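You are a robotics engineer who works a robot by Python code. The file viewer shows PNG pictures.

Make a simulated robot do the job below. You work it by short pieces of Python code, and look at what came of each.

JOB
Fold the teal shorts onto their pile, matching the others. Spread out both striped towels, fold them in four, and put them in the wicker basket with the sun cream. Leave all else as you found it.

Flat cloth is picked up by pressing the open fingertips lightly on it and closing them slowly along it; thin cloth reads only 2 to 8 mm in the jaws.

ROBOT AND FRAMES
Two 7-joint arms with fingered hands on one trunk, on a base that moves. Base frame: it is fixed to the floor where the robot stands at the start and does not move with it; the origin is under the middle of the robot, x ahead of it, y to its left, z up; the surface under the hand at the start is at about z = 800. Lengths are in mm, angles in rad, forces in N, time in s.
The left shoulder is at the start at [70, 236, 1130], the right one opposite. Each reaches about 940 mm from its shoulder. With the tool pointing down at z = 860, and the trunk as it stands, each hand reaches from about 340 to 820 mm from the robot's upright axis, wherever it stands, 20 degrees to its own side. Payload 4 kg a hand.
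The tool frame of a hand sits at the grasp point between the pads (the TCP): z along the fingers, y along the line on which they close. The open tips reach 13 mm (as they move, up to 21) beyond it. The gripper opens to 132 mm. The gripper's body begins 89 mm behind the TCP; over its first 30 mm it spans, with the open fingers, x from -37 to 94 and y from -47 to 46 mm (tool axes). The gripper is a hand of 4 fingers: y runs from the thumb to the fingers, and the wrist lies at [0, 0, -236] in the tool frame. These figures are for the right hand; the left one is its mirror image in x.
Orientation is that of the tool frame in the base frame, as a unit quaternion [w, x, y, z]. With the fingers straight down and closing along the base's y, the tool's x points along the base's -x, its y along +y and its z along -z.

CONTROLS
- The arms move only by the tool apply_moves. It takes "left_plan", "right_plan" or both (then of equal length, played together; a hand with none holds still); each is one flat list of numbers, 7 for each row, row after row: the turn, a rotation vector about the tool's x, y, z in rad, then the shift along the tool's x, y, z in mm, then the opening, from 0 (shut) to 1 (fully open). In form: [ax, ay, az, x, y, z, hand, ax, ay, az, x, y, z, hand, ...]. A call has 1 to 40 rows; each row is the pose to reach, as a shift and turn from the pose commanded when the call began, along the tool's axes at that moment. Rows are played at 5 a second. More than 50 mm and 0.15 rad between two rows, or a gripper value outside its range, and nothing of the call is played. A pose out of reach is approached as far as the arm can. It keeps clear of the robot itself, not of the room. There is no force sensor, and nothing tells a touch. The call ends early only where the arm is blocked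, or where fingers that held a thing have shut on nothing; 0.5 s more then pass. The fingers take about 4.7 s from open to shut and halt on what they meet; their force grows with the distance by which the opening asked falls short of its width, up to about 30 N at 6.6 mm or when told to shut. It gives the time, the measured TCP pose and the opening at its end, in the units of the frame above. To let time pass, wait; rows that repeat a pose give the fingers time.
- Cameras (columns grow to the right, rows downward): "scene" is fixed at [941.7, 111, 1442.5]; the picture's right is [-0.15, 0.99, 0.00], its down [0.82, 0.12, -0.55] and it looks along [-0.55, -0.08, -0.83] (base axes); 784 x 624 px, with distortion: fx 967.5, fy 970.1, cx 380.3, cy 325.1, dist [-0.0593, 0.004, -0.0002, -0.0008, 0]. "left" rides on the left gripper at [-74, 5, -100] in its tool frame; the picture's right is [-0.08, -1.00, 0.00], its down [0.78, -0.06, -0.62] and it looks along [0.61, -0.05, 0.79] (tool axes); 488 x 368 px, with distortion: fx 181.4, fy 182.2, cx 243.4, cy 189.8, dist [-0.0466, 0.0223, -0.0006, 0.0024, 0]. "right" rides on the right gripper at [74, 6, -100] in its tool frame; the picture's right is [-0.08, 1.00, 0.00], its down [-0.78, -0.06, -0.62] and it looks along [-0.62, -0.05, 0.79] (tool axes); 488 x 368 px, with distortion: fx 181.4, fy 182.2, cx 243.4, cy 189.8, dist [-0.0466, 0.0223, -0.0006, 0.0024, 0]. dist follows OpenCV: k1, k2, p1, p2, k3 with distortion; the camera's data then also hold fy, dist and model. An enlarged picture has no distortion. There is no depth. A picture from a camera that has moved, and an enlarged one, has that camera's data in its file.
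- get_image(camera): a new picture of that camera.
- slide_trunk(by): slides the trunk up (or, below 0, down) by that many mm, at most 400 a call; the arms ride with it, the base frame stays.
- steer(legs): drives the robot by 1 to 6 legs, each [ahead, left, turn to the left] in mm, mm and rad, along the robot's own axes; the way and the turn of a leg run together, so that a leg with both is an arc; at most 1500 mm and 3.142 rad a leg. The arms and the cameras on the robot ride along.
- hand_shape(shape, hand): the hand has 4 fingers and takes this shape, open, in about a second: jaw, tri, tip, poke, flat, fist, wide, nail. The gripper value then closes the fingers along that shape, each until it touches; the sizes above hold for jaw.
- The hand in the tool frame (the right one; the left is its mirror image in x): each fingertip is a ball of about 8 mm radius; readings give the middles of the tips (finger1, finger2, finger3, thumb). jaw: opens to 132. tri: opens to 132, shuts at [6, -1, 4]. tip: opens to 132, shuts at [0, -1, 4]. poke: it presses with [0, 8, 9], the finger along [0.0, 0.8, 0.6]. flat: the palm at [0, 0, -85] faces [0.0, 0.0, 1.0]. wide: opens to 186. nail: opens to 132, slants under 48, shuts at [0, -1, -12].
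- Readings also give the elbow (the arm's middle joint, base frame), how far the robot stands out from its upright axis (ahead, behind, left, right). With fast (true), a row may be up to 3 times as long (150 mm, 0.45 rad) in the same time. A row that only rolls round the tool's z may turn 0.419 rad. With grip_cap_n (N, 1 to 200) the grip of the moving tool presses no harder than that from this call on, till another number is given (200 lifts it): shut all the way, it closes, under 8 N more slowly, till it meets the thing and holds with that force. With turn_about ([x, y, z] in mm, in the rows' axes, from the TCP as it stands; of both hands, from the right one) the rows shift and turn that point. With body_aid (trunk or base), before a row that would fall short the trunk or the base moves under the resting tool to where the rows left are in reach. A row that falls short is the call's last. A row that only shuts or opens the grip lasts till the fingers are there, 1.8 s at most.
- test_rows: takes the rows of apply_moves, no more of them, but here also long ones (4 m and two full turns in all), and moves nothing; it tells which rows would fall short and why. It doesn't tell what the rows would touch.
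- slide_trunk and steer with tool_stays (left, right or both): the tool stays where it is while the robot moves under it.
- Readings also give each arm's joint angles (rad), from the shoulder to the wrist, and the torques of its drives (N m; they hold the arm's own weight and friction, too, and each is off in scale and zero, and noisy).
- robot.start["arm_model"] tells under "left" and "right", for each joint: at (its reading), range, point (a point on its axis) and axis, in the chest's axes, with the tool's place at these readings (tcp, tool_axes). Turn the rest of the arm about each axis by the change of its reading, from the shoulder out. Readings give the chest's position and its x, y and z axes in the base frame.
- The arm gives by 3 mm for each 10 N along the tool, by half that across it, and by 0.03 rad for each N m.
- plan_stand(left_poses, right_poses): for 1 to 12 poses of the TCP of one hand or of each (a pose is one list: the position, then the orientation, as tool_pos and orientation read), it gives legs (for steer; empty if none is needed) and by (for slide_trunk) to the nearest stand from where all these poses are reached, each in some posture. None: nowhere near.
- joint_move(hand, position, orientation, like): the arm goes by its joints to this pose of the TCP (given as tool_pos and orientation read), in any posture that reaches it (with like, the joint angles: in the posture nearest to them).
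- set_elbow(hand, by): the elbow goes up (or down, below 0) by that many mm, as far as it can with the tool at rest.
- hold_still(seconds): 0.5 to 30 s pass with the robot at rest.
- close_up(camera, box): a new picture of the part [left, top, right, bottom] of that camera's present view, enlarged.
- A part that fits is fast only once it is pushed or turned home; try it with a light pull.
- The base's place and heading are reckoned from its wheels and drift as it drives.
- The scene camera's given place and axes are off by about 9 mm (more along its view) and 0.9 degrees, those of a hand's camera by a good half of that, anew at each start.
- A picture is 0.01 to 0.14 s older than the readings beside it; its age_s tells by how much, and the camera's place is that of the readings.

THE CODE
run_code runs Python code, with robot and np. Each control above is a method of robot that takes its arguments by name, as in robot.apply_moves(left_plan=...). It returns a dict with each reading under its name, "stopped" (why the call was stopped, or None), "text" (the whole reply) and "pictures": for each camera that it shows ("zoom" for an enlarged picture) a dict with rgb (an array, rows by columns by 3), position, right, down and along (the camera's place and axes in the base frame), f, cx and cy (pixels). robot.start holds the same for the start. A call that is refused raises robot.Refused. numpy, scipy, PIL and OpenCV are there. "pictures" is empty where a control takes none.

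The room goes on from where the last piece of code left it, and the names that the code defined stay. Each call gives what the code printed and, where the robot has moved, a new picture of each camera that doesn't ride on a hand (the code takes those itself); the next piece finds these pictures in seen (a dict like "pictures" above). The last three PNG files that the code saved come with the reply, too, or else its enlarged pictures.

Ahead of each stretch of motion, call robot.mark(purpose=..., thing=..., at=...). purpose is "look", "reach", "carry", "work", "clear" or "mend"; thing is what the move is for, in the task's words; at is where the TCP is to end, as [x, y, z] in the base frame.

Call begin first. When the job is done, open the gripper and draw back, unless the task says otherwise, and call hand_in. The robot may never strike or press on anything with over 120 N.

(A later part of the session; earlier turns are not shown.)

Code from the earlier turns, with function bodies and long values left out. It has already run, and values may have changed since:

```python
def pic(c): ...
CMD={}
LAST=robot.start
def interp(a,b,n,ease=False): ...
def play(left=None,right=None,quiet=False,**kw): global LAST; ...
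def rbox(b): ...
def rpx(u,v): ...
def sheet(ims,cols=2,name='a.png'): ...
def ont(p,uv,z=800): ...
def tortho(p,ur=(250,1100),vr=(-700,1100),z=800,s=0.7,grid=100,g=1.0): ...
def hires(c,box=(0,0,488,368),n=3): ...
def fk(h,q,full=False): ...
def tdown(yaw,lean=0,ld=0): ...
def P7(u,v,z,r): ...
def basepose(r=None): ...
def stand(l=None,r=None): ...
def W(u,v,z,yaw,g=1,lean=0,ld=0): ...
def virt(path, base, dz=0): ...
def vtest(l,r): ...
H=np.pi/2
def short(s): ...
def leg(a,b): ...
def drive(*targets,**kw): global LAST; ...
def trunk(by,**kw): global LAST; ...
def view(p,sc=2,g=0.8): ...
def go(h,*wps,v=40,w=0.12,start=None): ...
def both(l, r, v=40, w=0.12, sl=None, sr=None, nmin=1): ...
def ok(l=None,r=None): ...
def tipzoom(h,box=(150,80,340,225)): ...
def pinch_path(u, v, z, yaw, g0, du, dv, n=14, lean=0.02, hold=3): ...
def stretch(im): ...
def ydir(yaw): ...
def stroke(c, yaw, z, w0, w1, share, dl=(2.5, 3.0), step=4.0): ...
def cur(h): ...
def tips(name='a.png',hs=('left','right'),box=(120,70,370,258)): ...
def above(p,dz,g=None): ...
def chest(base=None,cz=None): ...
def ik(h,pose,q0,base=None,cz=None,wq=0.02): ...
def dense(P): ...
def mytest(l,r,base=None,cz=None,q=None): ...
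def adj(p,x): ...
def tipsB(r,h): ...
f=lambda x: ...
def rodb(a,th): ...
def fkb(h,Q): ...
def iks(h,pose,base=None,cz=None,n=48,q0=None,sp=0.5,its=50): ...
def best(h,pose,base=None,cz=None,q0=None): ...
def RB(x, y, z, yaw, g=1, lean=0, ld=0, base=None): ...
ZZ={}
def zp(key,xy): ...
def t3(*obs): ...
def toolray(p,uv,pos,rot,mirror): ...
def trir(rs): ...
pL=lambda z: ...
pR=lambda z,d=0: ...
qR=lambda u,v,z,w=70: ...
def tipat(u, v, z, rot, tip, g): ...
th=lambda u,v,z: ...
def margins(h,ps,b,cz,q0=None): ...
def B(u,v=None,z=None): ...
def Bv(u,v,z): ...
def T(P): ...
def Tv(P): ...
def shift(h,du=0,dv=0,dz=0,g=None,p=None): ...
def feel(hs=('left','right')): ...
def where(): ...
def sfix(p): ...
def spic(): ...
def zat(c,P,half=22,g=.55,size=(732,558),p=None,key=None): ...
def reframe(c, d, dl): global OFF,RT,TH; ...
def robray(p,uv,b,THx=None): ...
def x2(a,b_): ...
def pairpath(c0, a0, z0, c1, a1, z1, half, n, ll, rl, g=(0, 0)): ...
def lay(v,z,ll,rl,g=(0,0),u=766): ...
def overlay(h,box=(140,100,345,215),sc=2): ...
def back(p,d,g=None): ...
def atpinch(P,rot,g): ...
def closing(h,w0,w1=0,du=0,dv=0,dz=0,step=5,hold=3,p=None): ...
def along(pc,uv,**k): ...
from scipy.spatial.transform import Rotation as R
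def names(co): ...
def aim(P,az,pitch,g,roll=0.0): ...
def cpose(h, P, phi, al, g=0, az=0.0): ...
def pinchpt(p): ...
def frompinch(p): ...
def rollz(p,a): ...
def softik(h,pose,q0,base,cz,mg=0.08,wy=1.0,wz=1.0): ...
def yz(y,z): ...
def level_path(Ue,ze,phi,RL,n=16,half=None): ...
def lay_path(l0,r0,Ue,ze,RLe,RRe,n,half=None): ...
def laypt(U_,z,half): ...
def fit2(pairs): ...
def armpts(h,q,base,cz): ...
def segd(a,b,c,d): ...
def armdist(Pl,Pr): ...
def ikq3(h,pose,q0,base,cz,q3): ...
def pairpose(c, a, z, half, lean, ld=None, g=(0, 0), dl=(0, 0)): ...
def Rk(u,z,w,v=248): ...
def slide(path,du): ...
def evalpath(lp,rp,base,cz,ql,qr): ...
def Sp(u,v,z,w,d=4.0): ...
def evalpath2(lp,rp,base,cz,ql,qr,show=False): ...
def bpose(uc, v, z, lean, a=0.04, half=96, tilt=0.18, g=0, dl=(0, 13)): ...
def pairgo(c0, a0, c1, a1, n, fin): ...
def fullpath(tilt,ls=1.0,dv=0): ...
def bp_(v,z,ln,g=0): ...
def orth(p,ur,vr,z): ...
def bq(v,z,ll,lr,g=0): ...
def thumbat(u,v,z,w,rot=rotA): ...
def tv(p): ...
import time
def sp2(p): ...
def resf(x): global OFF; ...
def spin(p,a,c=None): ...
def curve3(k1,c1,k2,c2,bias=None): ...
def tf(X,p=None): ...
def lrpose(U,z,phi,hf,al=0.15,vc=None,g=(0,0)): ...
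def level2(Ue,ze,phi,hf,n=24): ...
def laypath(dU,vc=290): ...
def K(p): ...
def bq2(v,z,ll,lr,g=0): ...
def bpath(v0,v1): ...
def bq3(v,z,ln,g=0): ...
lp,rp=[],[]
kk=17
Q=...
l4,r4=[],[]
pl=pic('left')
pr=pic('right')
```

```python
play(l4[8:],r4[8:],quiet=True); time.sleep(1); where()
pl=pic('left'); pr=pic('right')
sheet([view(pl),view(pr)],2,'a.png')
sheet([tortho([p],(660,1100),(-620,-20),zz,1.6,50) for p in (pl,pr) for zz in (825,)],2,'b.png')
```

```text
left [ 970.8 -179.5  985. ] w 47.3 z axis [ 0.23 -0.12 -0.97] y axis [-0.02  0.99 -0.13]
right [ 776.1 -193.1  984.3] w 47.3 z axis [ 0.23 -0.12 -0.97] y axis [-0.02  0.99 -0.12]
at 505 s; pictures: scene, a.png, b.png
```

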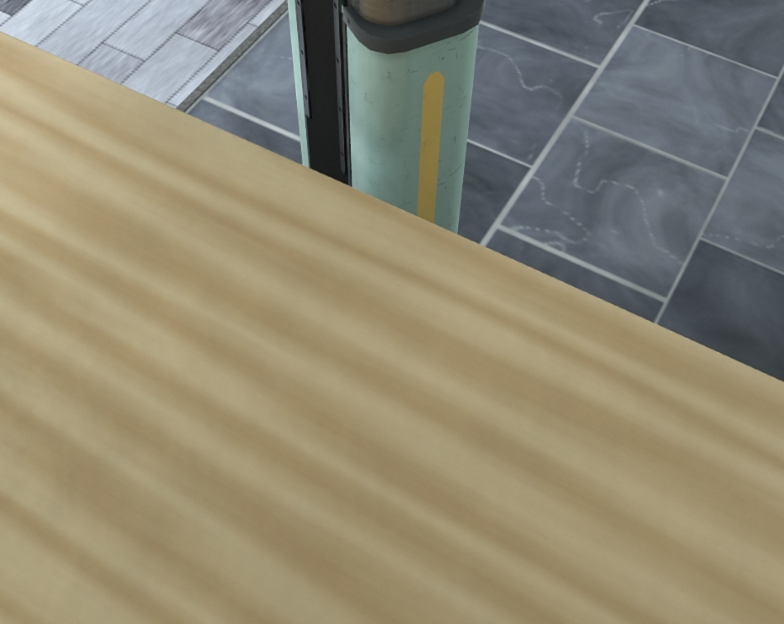

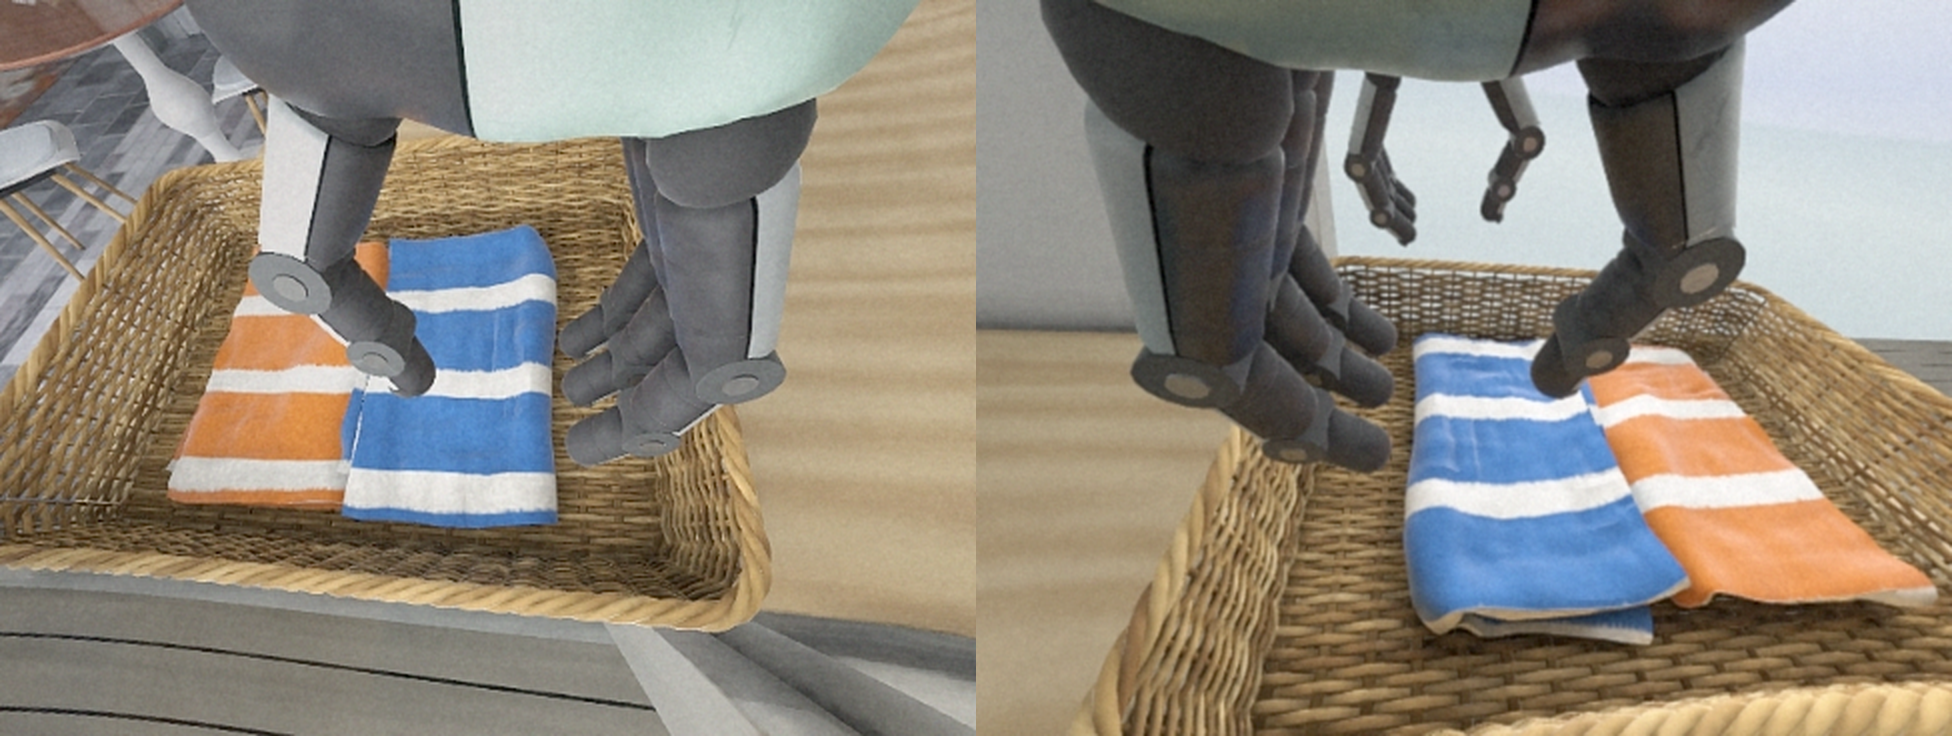

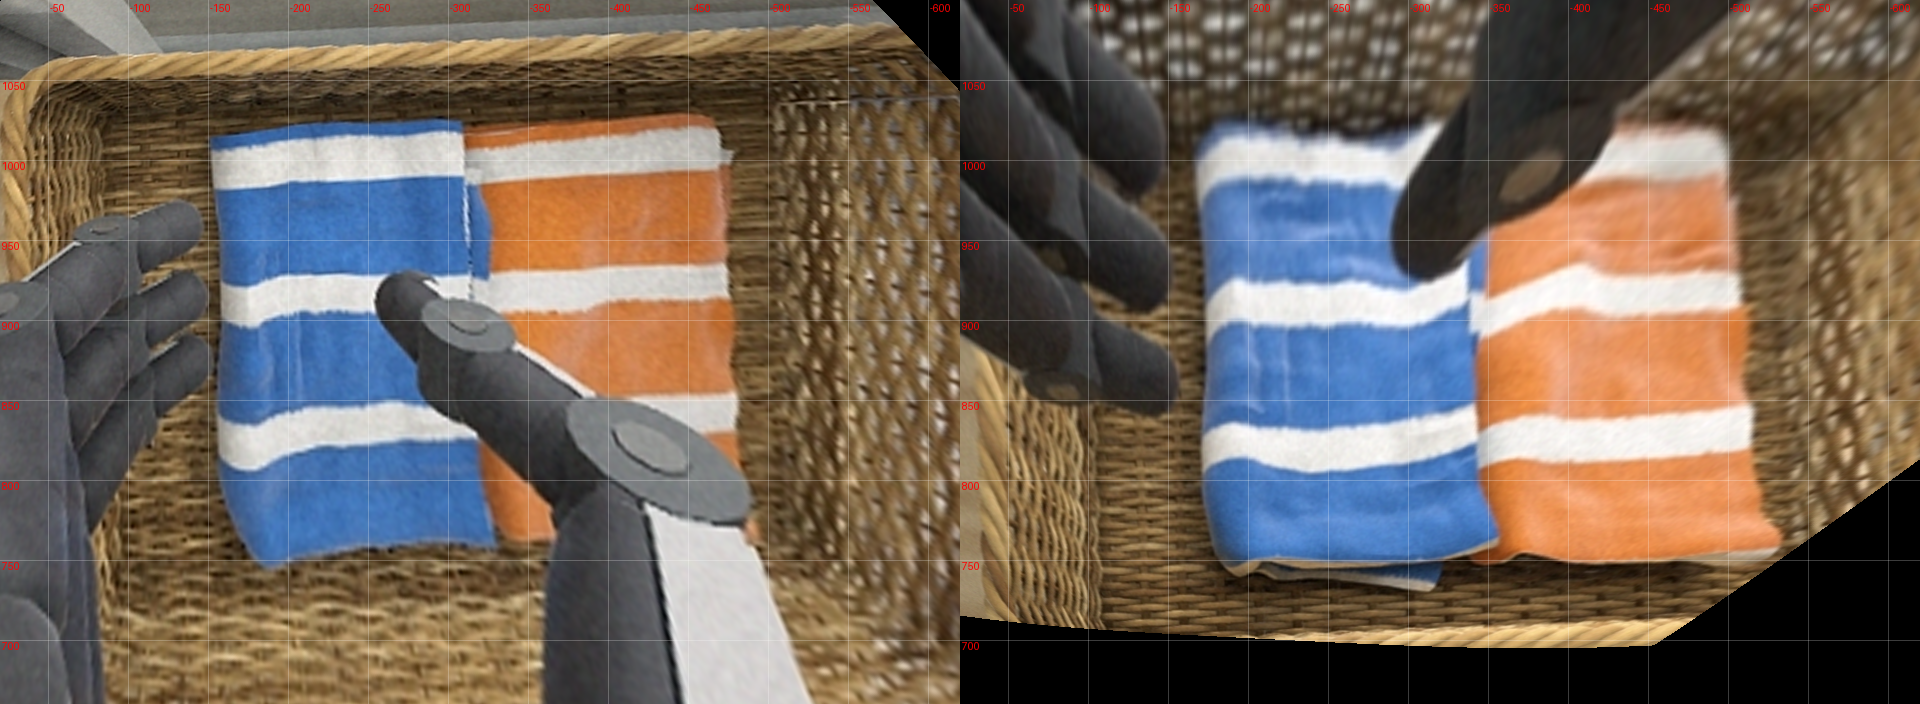

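```python
AZ=np.radians(-32)
Gt=aim((680,660,888),AZ,0.38,60/132,np.pi)
preT=above(back(Gt,120),25)
cz=LAST['chest position'][2]
for b in [(0,450,0),(0,550,0),(60,500,0),(60,600,-0.2),(120,500,0),(0,500,-0.2),(60,420,0.2),(-40,520,0),(60,560,-0.4)]:
    print(b,[None if x is None else x[:2] for x in (best('left',Gt,np.array(b),cz),best('left',preT,np.array(b),cz))])
Pl=aim((865,-140,835),0.02,H+0.2,30/132,np.pi); Pl=(Pl[0],R.from_rotvec(Bv(0.2,0,0))*Pl[1],Pl[2]); print(np.round(Tv(Pl[1].apply([0,0,1])),2),np.round(Tv(Pl[1].apply([0,1,0])),2))
for b in [(250,-250,0),(270,-100,-0.2),(270,0,-0.5),(270,-200,-0.1),(270,-100,-0.4),(270,-250,-0.2)]:
    print(b,[None if x is None else x[:2] for x in (best('left',Pl,np.array(b),cz),best('left',above(Pl,160),np.array(b),cz))])
print(np.round(LAST['left_joint angles'],2),np.round(LAST['right_joint angles'],2)); print(np.round(robot.start['arm_model']['left']['range'],2))
```

```text
(0, 450, 0) [None, None]
(0, 550, 0) [None, (0.63, array([-0.14,  0.23,  0.11,  1.89, -0.74, -0.38,  1.91]))]
(60, 500, 0) [None, (0.3, array([-0.2 , -0.01,  0.52,  1.97, -1.16, -0.4 ,  1.82]))]
(60, 600, -0.2) [None, None]
(120, 500, 0) [None, None]
(0, 500, -0.2) [None, None]
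(60, 420, 0.2) [None, None]
(-40, 520, 0) [(0.13, array([ 1.27,  0.53, -2.44,  1.24,  0.64, -0.26, -3.  ])), (0.72, array([ 0.54,  1.05, -1.21,  1.79,  0.14, -0.16,  2.6 ]))]
(60, 560, -0.4) [None, None]
[-0.2   0.19 -0.96] [-0.02  0.98  0.2 ]
(250, -250, 0) [None, (0.11, array([ 1.71, -0.15, -2.45,  0.79, -1.3 ,  0.77, -2.23]))]
(270, -100, -0.2) [None, (0.17, array([ 1.74, -0.14, -2.4 ,  0.9 , -1.26,  0.77, -1.93]))]
(270, 0, -0.5) [(0.17, array([ 1.3 , -0.11, -2.4 ,  0.37, -1.25,  0.69, -2.  ])), (0.22, array([ 1.77,  0.11, -2.35,  1.05, -1.24,  0.71, -1.73]))]
(270, -200, -0.1) [(0.11, array([ 1.3 , -0.22, -2.45,  0.39, -1.25,  0.64, -2.26])), (0.2, array([ 1.77, -0.02, -2.36,  1.05, -1.25,  0.67, -2.01]))]
(270, -100, -0.4) [(0.3, array([ 1.42,  0.13, -2.27,  0.85, -1.17,  0.45, -1.92])), (0.23, array([ 1.82,  0.23, -2.33,  1.26, -1.21,  0.6 , -1.76]))]
(270, -250, -0.2) [(0.28, array([ 1.43,  0.2 , -2.25,  0.92, -1.18,  0.35, -2.12])), (0.22, array([ 1.83,  0.28, -2.34,  1.31, -1.23,  0.53, -1.97]))]
[ 1.74  0.41 -2.13  1.3  -0.98  0.05 -1.62] [ 1.64 -0.04 -1.88  1.5  -1.24 -0.18  0.97]
[[-1.15  2.97]
 [-0.4   2.57]
 [-2.57  2.57]
 [ 0.03  2.51]
 [-1.47  1.47]
 [-2.01  2.01]
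 [-3.    3.  ]]
at 505 s; pictures: none, as the robot has not moved
```

```python
Gt=aim((680,660,888),AZ,0.4,60/132,0)
preT=above(back(Gt,120),25)
for cz_ in (1361,1250):
  for b in [(0,450,0),(0,550,0),(60,500,0),(60,420,0.2),(-40,520,0),(60,560,0.1),(120,480,0.3),(0,420,0.1)]:
    print(cz_,b,[None if x is None else x[:2] for x in (best('left',Gt,np.array(b),cz_),best('left',preT,np.array(b),cz_))])
Pl=aim((865,-140,835),0.02,H+0.25,30/132,0); Pl=(Pl[0],R.from_rotvec(Bv(0.2,0,0))*Pl[1],Pl[2]); print(np.round(Tv(Pl[1].apply([0,0,1])),2),np.round(Tv(Pl[1].apply([0,1,0])),2))
for b in [(270,-100,-0.4),(270,-250,-0.2),(250,-250,-0.1),(270,-150,-0.3)]:
    print(b,[None if x is None else x[:2] for x in (best('left',Pl,np.array(b),cz),best('left',above(Pl,160),np.array(b),cz))])
```

```text
1361 (0, 450, 0) [(1.09, array([ 0.3 ,  0.7 , -0.66,  1.42, -0.22,  0.  , -0.87])), (0.67, array([ 0.99,  1.24, -1.87,  1.84,  0.39, -0.07, -0.38]))]
1361 (0, 550, 0) [(1.06, array([ 0.72,  0.71, -1.45,  1.45,  0.22, -0.18, -0.52])), (0.59, array([ 1.05,  1.06, -1.96,  1.92,  0.46, -0.32, -0.41]))]
1361 (60, 500, 0) [(0.88, array([ 0.74,  0.9 , -1.63,  1.63,  0.38, -0.18, -0.49])), (0.48, array([ 1.05,  1.23, -2.08,  2.03,  0.57, -0.22, -0.5 ]))]
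1361 (60, 420, 0.2) [(1.07, array([ 0.45,  0.69, -0.94,  1.45, -0.18,  0.03, -0.82])), (0.68, array([-0.06,  0.69, -0.16,  1.83, -0.64, -0.08, -0.97]))]
1361 (-40, 520, 0) [(1.09, array([ 0.78,  0.69, -1.46,  1.3 ,  0.17, -0.07, -0.45])), (0.72, array([ 1.02,  1.06, -1.83,  1.8 ,  0.34, -0.21, -0.35]))]
1361 (60, 560, 0.1) [(0.95, array([ 0.76,  0.67, -1.61,  1.57,  0.3 , -0.26, -0.54])), (0.5, array([ 1.08,  0.98, -2.07,  2.01,  0.54, -0.38, -0.51]))]
1361 (120, 480, 0.3) [(0.92, array([ 0.26,  0.52, -0.78,  1.59, -0.29, -0.13, -1.04])), (0.51, array([ 1.06,  1.04, -1.99,  2.  ,  0.37, -0.17, -0.55]))]
1361 (0, 420, 0.1) [(1.17, array([ 0.72,  0.77, -1.35,  1.31,  0.07,  0.09, -0.53])), (0.78, array([ 0.03,  0.81, -0.27,  1.74, -0.49, -0.02, -0.86]))]
1250 (0, 450, 0) [(0.8, array([ 0.37,  0.87, -0.65,  1.71, -0.3 , -0.17, -0.64])), (0.45, array([-0.14,  0.94,  0.02,  2.07, -0.57, -0.19, -0.58]))]
1250 (0, 550, 0) [(0.77, array([ 0.3 ,  0.57, -0.52,  1.74, -0.37, -0.41, -0.85])), (0.35, array([ 0.13,  0.97, -0.44,  2.16, -0.34, -0.44, -0.54]))]
1250 (60, 500, 0) [(0.59, array([ 0.07,  0.67, -0.33,  1.92, -0.41, -0.37, -0.84])), (0.22, array([ 1.59,  1.42, -2.34,  2.29,  0.31, -0.31, -0.38]))]
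1250 (60, 420, 0.2) [(0.8, array([ 0.32,  0.64, -0.48,  1.72, -0.56, -0.21, -0.84])), (0.43, array([ 0.47,  1.26, -0.89,  2.09, -0.19, -0.09, -0.43]))]
1250 (-40, 520, 0) [(0.92, array([ 0.4 ,  0.57, -0.51,  1.59, -0.43, -0.32, -0.84])), (0.49, array([ 0.21,  0.95, -0.41,  2.02, -0.43, -0.33, -0.53]))]
1250 (60, 560, 0.1) [(0.65, array([ 1.15,  0.79, -1.87,  1.86,  0.26, -0.46, -0.32])), (0.25, array([-0.04,  0.64, -0.21,  2.26, -0.62, -0.54, -0.71]))]
1250 (120, 480, 0.3) [(0.64, array([ 0.29,  0.58, -0.65,  1.88, -0.47, -0.35, -0.86])), (0.29, array([-0.03,  0.52, -0.04,  2.23, -0.97, -0.38, -0.74]))]
1250 (0, 420, 0.1) [(0.91, array([ 0.45,  0.76, -0.64,  1.6 , -0.42, -0.12, -0.72])), (0.53, array([ 0.29,  1.19, -0.59,  1.98, -0.3 , -0.07, -0.45]))]
[-0.25  0.19 -0.95] [ 0.02 -0.98 -0.2 ]
(270, -100, -0.4) [(0.23, array([ 1.37,  0.09, -2.25,  0.7 , -1.24,  0.52,  1.12])), (0.21, array([ 1.8 ,  0.21, -2.36,  1.2 , -1.22,  0.68,  1.34]))]
(270, -250, -0.2) [(0.24, array([ 1.4 ,  0.15, -2.26,  0.8 , -1.23,  0.44,  0.95])), (0.2, array([ 1.82,  0.25, -2.37,  1.24, -1.25,  0.61,  1.13]))]
(250, -250, -0.1) [(0.2, array([ 0.7 , -0.07, -0.36,  0.79,  0.43, -1.81, -1.57])), (0.1, array([ 1.75, -0.  , -2.47,  0.94, -1.26,  0.78,  0.98]))]
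(270, -150, -0.3) [(0.22, array([ 1.37,  0.05, -2.28,  0.68, -1.24,  0.52,  1.04])), (0.21, array([ 1.8 ,  0.17, -2.36,  1.18, -1.23,  0.67,  1.26]))]
at 505 s; pictures: none, as the robot has not moved
```

```python
b3=np.array([0,450,0.0])
trT=aim((585,718,1035),AZ,0.85,60/132,0)
vl=virt([trT],b3,0)[0]; print(np.round(T(vl[0])))
rest=RB(400,-260,1060,-0.1,0.45,0.1,0)
n=20
lp=interp(CMD['left'],vl,n,True); rp=interp(CMD['right'],rest,14,True); rp+=[rp[-1]]*(n-14)
lp=[above(p,20*np.sin(np.pi*(i+1)/n)) for i,p in enumerate(lp)]
print((CMD['left'][1].inv()*vl[1]).magnitude(),max((a[1].inv()*b[1]).magnitude() for a,b in zip(lp,lp[1:])),max(np.linalg.norm(a[0]-b[0]) for a,b in zip(rp,rp[1:])))
print(evalpath2(lp,rp,basepose(),LAST['chest position'][2],np.array(LAST['left_joint angles']),np.array(LAST['right_joint angles'])),short(vtest(lp,rp)))
for p in lp[::3]: print(np.round(T(p[0])),np.round(T(p[0]+p[1].apply([-85,5,-100]))))
```

```text
[ 917.  -66. 1035.]
2.096040813689068 0.13074054575385582 33.52013889991103
[0.0, 0.0, 192.25, 1.31, 1.55, 431.89] OK
[ 969. -178.  990.] [1029. -152. 1103.]
[ 962. -164. 1004.] [1024. -113. 1109.]
[ 953. -145. 1019.] [1006.  -63. 1107.]
[ 944. -124. 1030.] [ 975.  -15. 1097.]
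[ 934. -102. 1037.] [ 934.   21. 1083.]
[ 925.  -83. 1039.] [ 893.   40. 1069.]
[ 918.  -69. 1037.] [ 862.   48. 1057.]
at 505 s; pictures: scene
```

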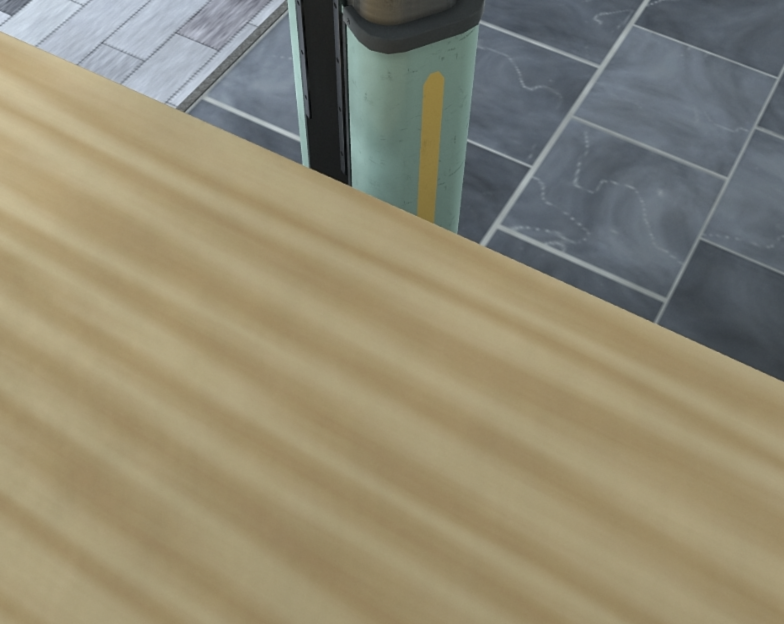

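```python
lp=[(p[0]+Bv(-35*np.sin(np.pi*(i+1)/n),0,0),p[1],p[2]) for i,p in enumerate(lp)]
if ok(lp,rp):
    robot.mark(purpose='reach',thing='sun cream',at=[float(x) for x in Gt[0]])
    play(lp,rp,quiet=True)
    if 'short' not in LAST['text'].split('time:')[0]:
        drive(tuple(b3)); where()
        pl=pic('left'); pr=pic('right')
        im=zat('left',(680,660,870),half=62,g=.8,size=(976,736),key='T1')
        sheet([view(pl),im],2,'a.png')
```

```text
base [ -1.401 444.107   0.012] stopped None
left [ 577.   716.6 1034.7] w 59.2 z axis [ 0.56 -0.35 -0.75] y axis [-0.53 -0.85  0.  ]
right [ 396.1  186.5 1060.4] w 58.0 z axis [ 0.1  -0.   -0.99] y axis [0.09 1.   0.01]
at 513 s; pictures: scene, a.png
```

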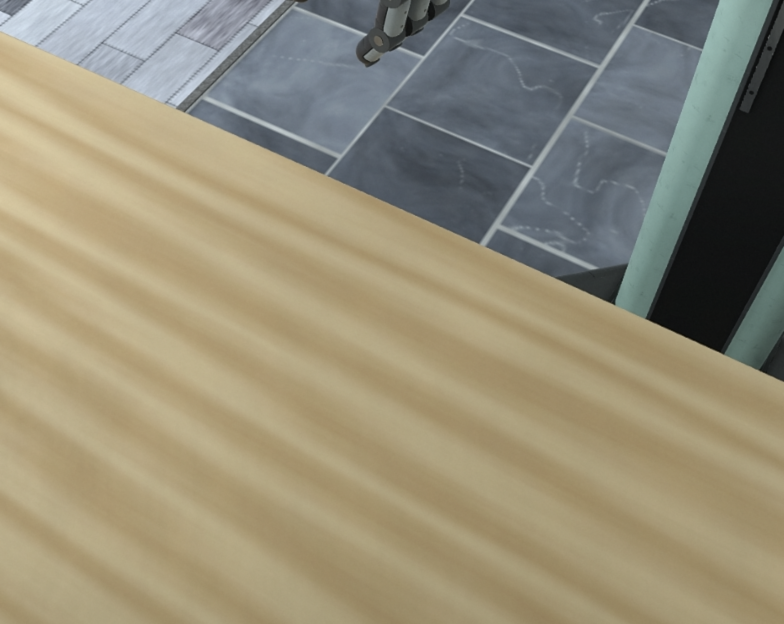

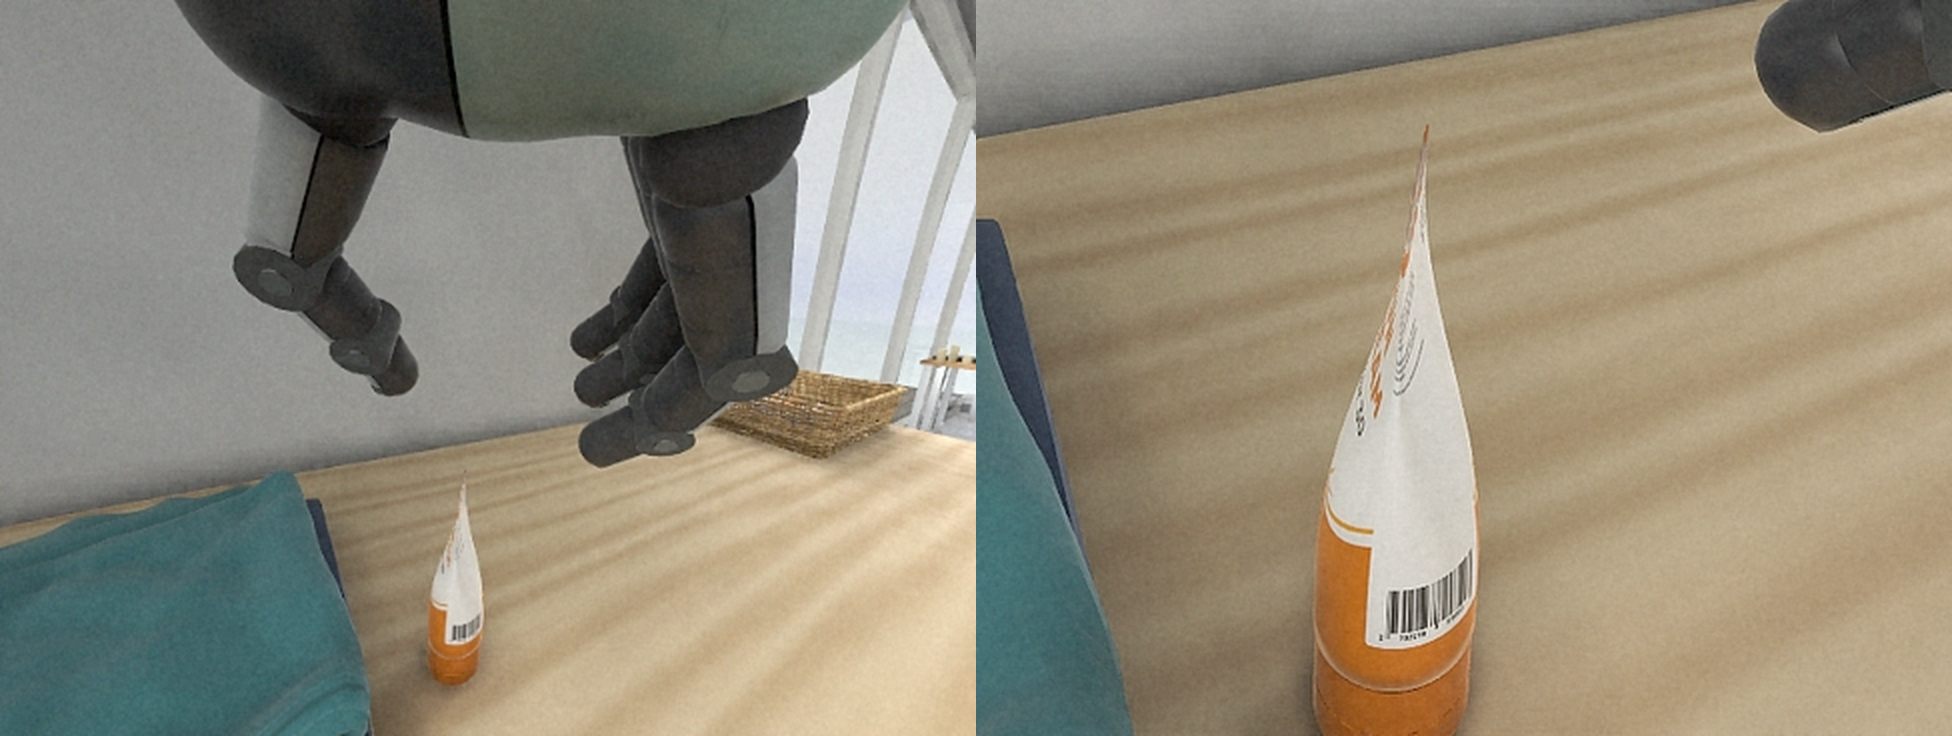

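```python
f_=ont(pl,rpx(452,685))[0]; o=T(pl['position']); d_=(f_-o)[:2]; d_/=np.linalg.norm(d_); print('front',f_,'centre',f_[:2]+16*d_,'cam',np.round(o))
for z in (925,935,945): 
    a,b=along(*zp('T1',(429,262)),z=z),along(*zp('T1',(451,125)),z=z); print(z,a,b,np.round((a+b)/2,1),np.linalg.norm(a-b).round(1),np.degrees(np.arctan2(b[1]-a[1],b[0]-a[0])).round(1))
print('pile edge',[ont(pl,rpx(*xy),850)[0] for xy in [(368,690),(345,600),(322,500),(370,730)]])
tortho([pl],(560,1040),(560,1040),850,1.6,50).save('a.png')
```

```text
front [645.1 691.7 800. ] centre [659.55816539 684.84715727] cam [ 469.  775. 1061.]
925 [650.7 690.5 925. ] [703.7 661.  925. ] [677.2 675.8 925. ] 60.7 -29.1
935 [637.3 696.7 935. ] [686.4 669.4 935. ] [661.8 683.  935. ] 56.2 -29.1
945 [624.  702.9 945. ] [669.2 677.8 945. ] [646.6 690.3 945. ] 51.7 -29.0
pile edge [array([628.7, 748.5, 850. ]), array([692.5, 752. , 850. ]), array([822.9, 756.8, 850. ]), array([610.5, 750.6, 850. ])]
at 513 s; pictures: a.png
```

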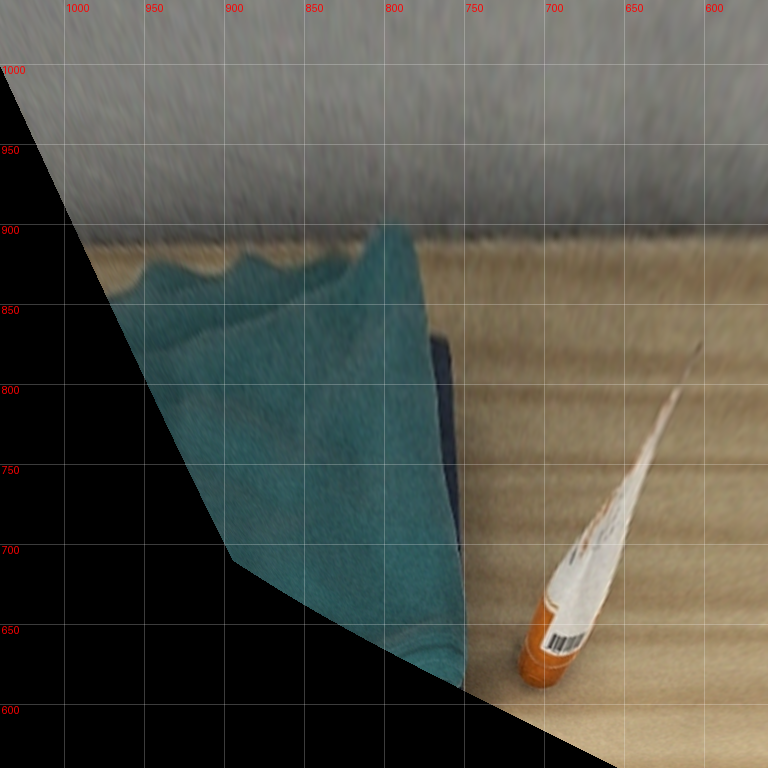

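```python
AZ=np.radians(-29.5)
Gt=frompinch(aim((664,690,884),AZ,0.4,54/132,0))
preT=above(back(Gt,85),12)
ZZ['P1']=(pl,True,(976,736))
lp=interp(CMD['left'],preT,8,True)
print(np.round(T(preT[0])),np.round(T(preT[0]+preT[1].apply([-94,5,-100]))))
if ok(lp,None):
    play(lp,quiet=True); where()
    pl=pic('left'); ZZ['P2']=(pl,True,(976,736))
    im=zat('left',(664,690,875),half=85,g=.8,size=(976,736),key='T2')
    sheet([view(pl),im],2,'a.png')
```

```text
[592. 731. 931.] [477. 790. 883.]
left [592.7 731.2 931.1] w 54.6 z axis [ 0.8  -0.45 -0.39] y axis [-0.49 -0.87 -0.  ]
right [ 396.6  186.4 1060. ] w 58.0 z axis [ 0.1  -0.   -0.99] y axis [0.09 1.   0.01]
at 515 s; pictures: scene, a.png
```

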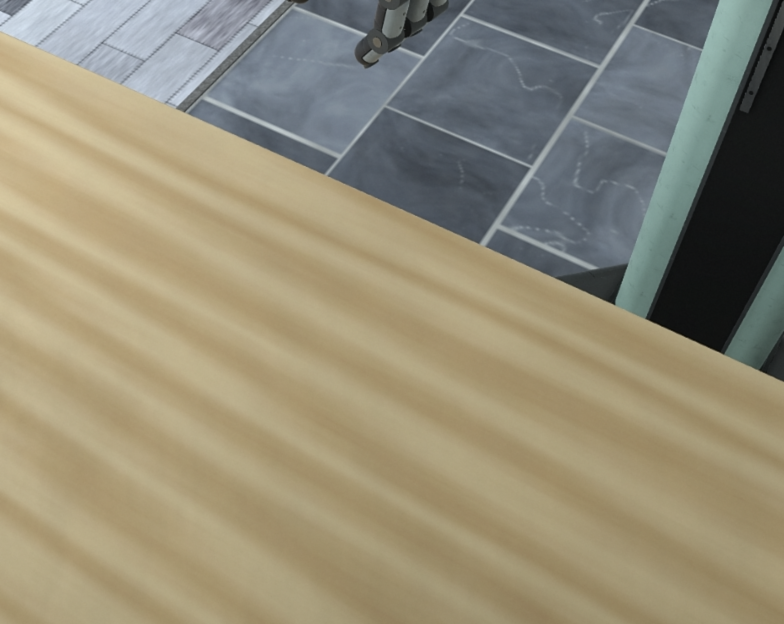

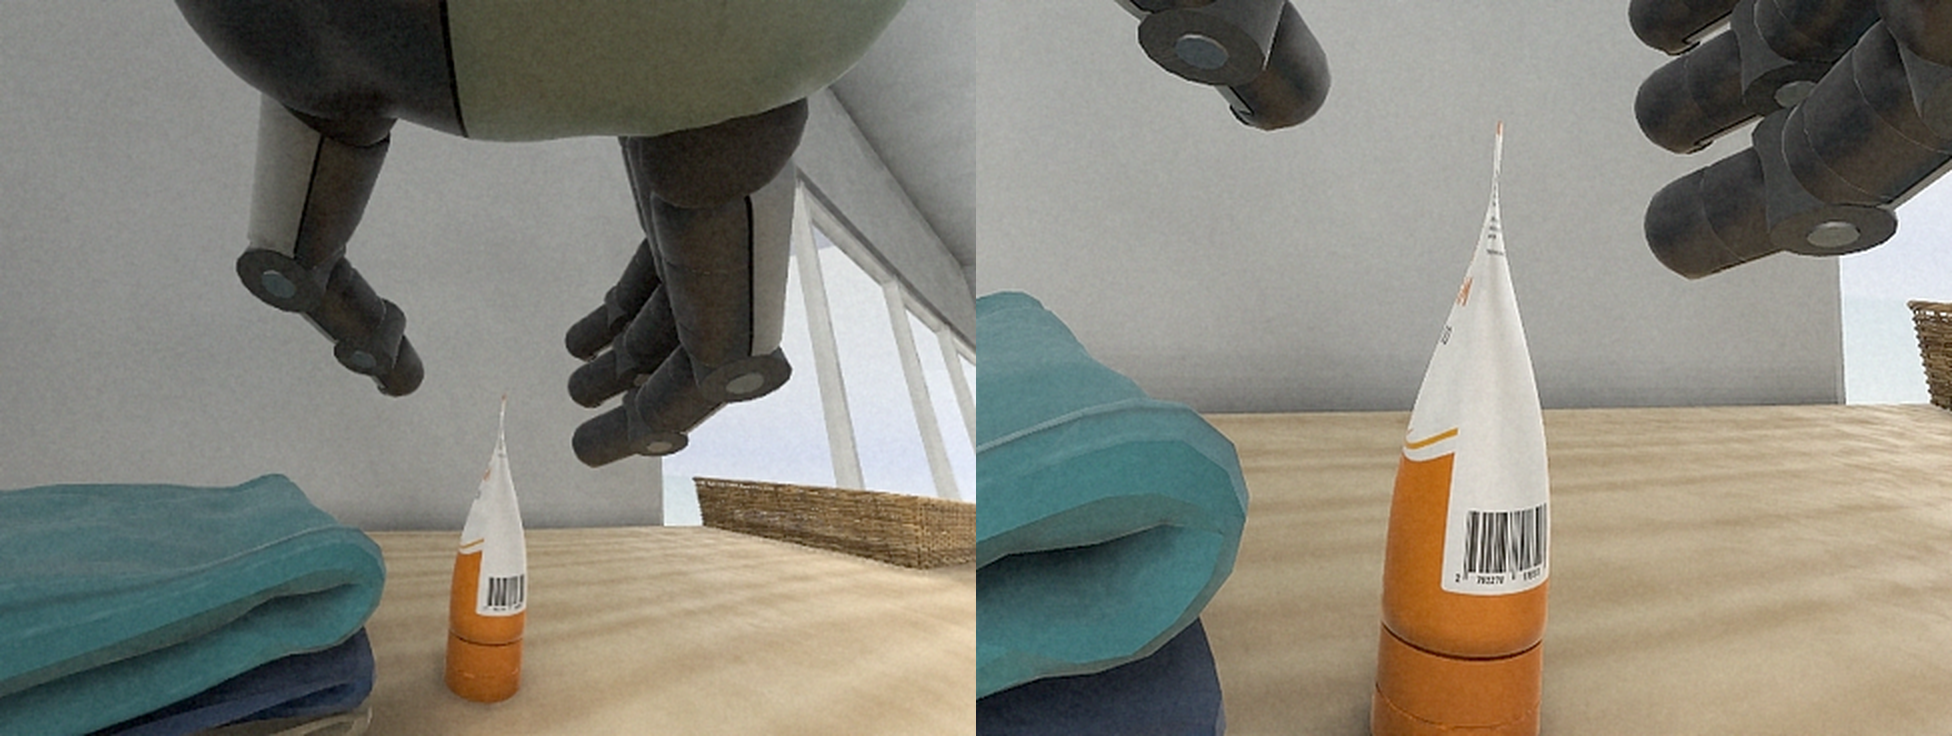

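```python
print('top near',t3(('T1',(429,262)),('T2',(524,121))))
print('seam front',t3(('T1',(415,690)),('T2',(484,657))))
print('barcode',t3(('T1',(413,592)),('T2',(493,511))),t3(('T1',(495,549)),('T2',(569,508))))
print('far hump',t3(('P1',(288,471)),('P2',(275,474))))
for xy in [(214,405),(271,505),(150,400),(0,440)]:
    print(xy,[along(*zp('T2',xy),u=u) for u in (590,610,630)])
print('base',ont(pl,rpx(481,701)),np.round(T(pl['position'])))
print('pile foot',ont(pl,rpx(368,733),802))
for zt_ in (884,892):
    Gt=frompinch(aim((664,690,zt_),AZ,0.4,46/132,0))
    for nm,q in [('thumb tip',(0,-41,4)),('thumb knuckle',(-13,-69,-33)),('thumb prox',(-13,-58,-70)),('palm',(-37,-45,-100)),('palm2',(-37,0,-100)),('camera',(-92,5,-92)),('cam2',(-92,-12,-92))]:
        print(zt_,nm,np.round(T(Gt[0]+Gt[1].apply(q))))
```

```text
top near (array([640.9, 695.2, 932.4]), array([0.2, 0.2]))
seam front (array([648.9, 691.6, 818. ]), array([1.2, 1.2]))
barcode (array([647.6, 693. , 846.4]), array([0.5, 0.5])) (array([651.5, 670.6, 844.1]), array([0.5, 0.5]))
far hump (array([853. , 790.3, 871.4]), array([5., 5.]))
(214, 405) [array([590. , 766. , 881.2]), array([610. , 762.5, 877.1]), array([630. , 758.9, 873.1])]
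(271, 505) [array([590. , 757.3, 869.3]), array([610. , 752.1, 863.1]), array([630. , 747. , 856.8])]
(150, 400) [array([590. , 773.5, 881.9]), array([610. , 771.4, 878. ]), array([630. , 769.3, 874.1])]
(0, 440) [array([590. , 788.3, 878.1]), array([610. , 788.9, 873.5]), array([630. , 789.6, 868.9])]
base [[643.8 695.5 800. ]] [483. 785. 903.]
pile foot [[640.3 743.1 802. ]]
884 thumb tip [683. 726. 884.]
884 thumb knuckle [663. 770. 887.]
884 thumb prox [628. 777. 901.]
884 palm [589. 784. 891.]
884 palm2 [567. 745. 891.]
884 camera [553. 747. 837.]
884 cam2 [561. 762. 837.]
892 thumb tip [683. 726. 892.]
892 thumb knuckle [663. 770. 895.]
892 thumb prox [628. 777. 909.]
892 palm [589. 784. 899.]
892 palm2 [567. 745. 899.]
892 camera [553. 747. 845.]
892 cam2 [561. 762. 845.]
at 515 s; pictures: none, as the robot has not moved
```

```python
Gt=frompinch(aim((666.5,687.5,891),AZ,0.4,46/132,0))
mid=above(back(Gt,40),4)
lp=go('left',mid,v=20)+interp(mid,Gt,4)
if ok(lp,None):
    play(lp,quiet=True); where(); feel(('left',))
    pl=pic('left')
    im=zat('left',(664,690,885),half=85,g=.8,size=(976,736),key='T3')
    sheet([view(pl),im],2,'a.png')
```

```text
left [663.5 690.3 892.8] w 45.2 z axis [ 0.8  -0.45 -0.39] y axis [-0.49 -0.87 -0.  ]
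right [ 396.2  185.8 1060. ] w 58.0 z axis [ 0.1  -0.   -0.99] y axis [0.09 1.   0.01]
  left at [662.5 689.8 892.9] err [ 1.   0.5 -0.1] w 45.2 tips z [5.1 4.8 5.7 3. ] y [ 30.8  30.6  31.  -32.4] tq56 [1.88, 0.3]
at 517 s; pictures: scene, a.png
```

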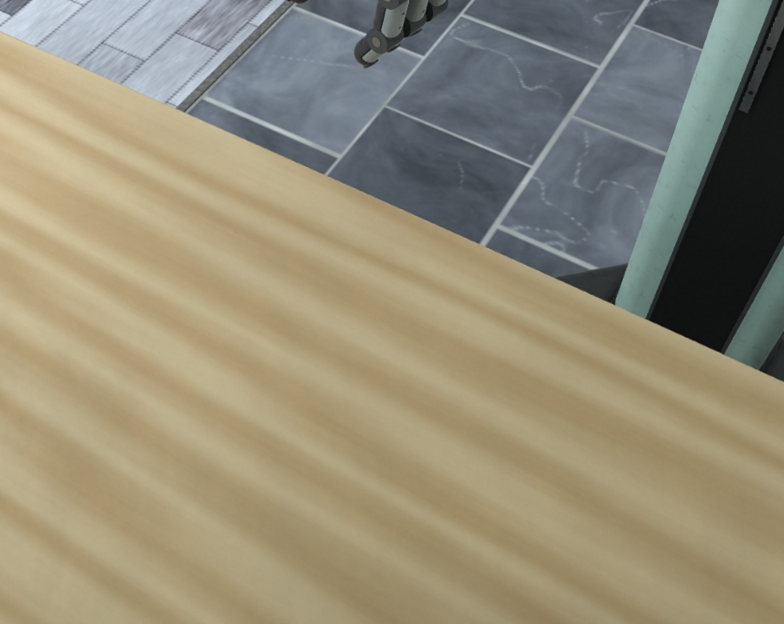

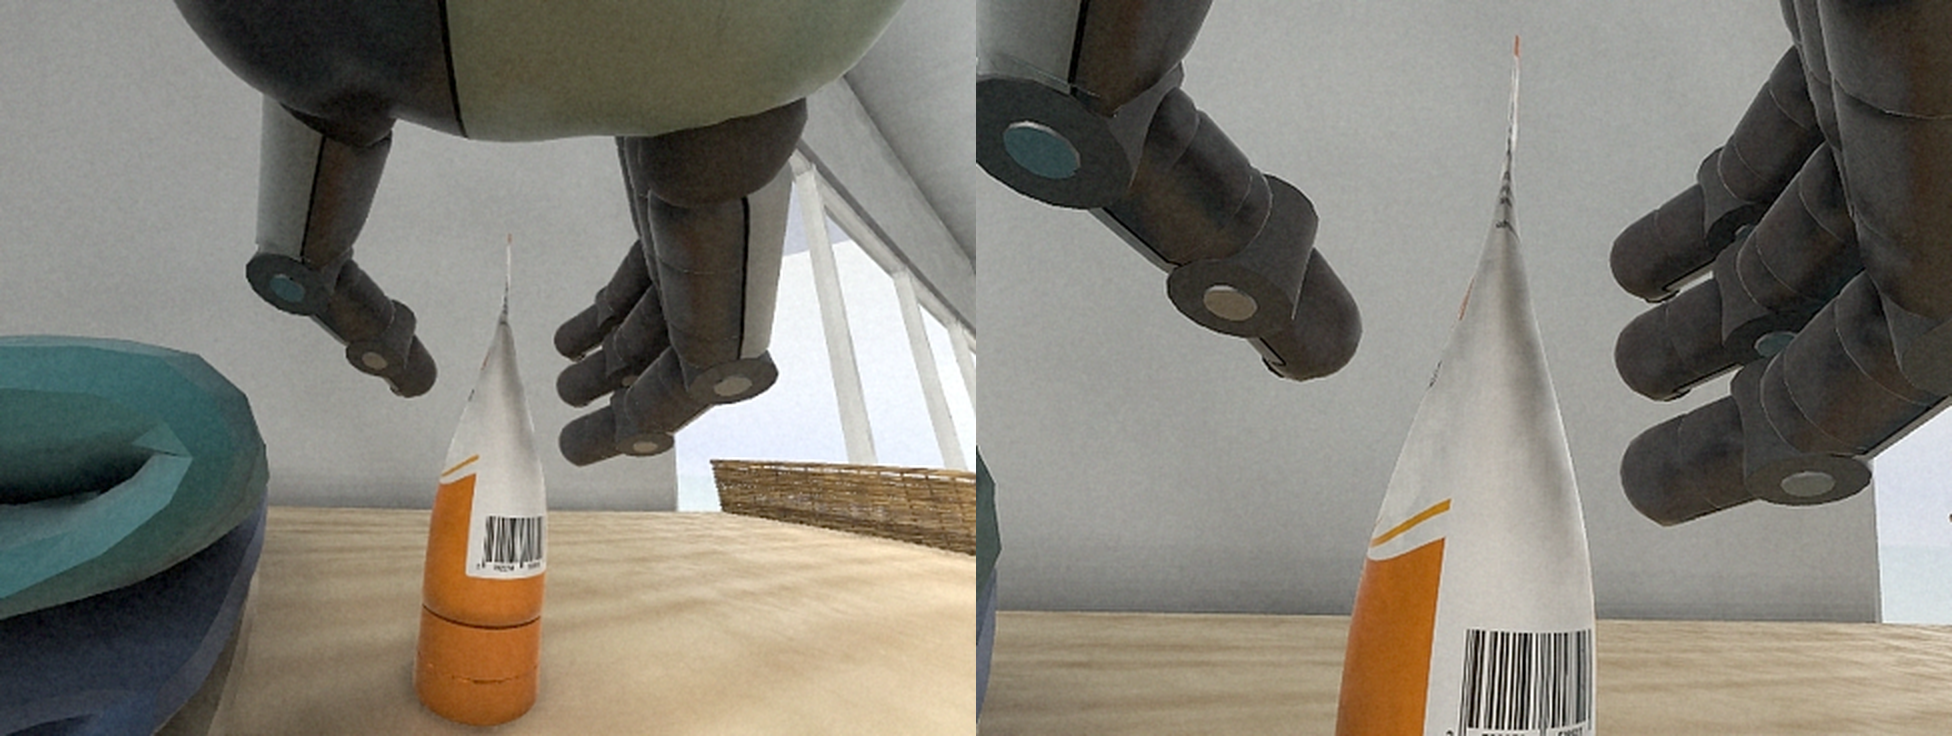

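```python
X,e=t3(('T2',(524,121)),('T3',(541,36))); print('top near',X,e,tf(X))
p=CMD['left']; path=[]
for w,dy in [(41,1),(36,2),(31,2.5),(26,2.5),(21,2.5),(16,2.5),(10,2.5),(0,2.5),(0,2.5),(0,2.5)]:
    path.append((p[0]+p[1].apply([0,dy,0]),p[1],w/132))
play(path,quiet=True,grip_cap_n=8); feel(('left',))
pl=pic('left')
im=zat('left',(664,690,885),half=85,g=.8,size=(976,736),key='T4')
sheet([view(pl),im],2,'a.png')
```

```text
top near [643.  694.6 932.8] [0.2 0.2] [ 29.2   5.4 -33.3]
  left at [661.3 687.6 892.9] err [1.3 0.7 0.3] w 16.7 tips z [5.3 5.1 4.5 3.4] y [ 17.   16.6  13.7 -16.7] tq56 [1.59, 0.11]
at 522 s; pictures: scene, a.png
```

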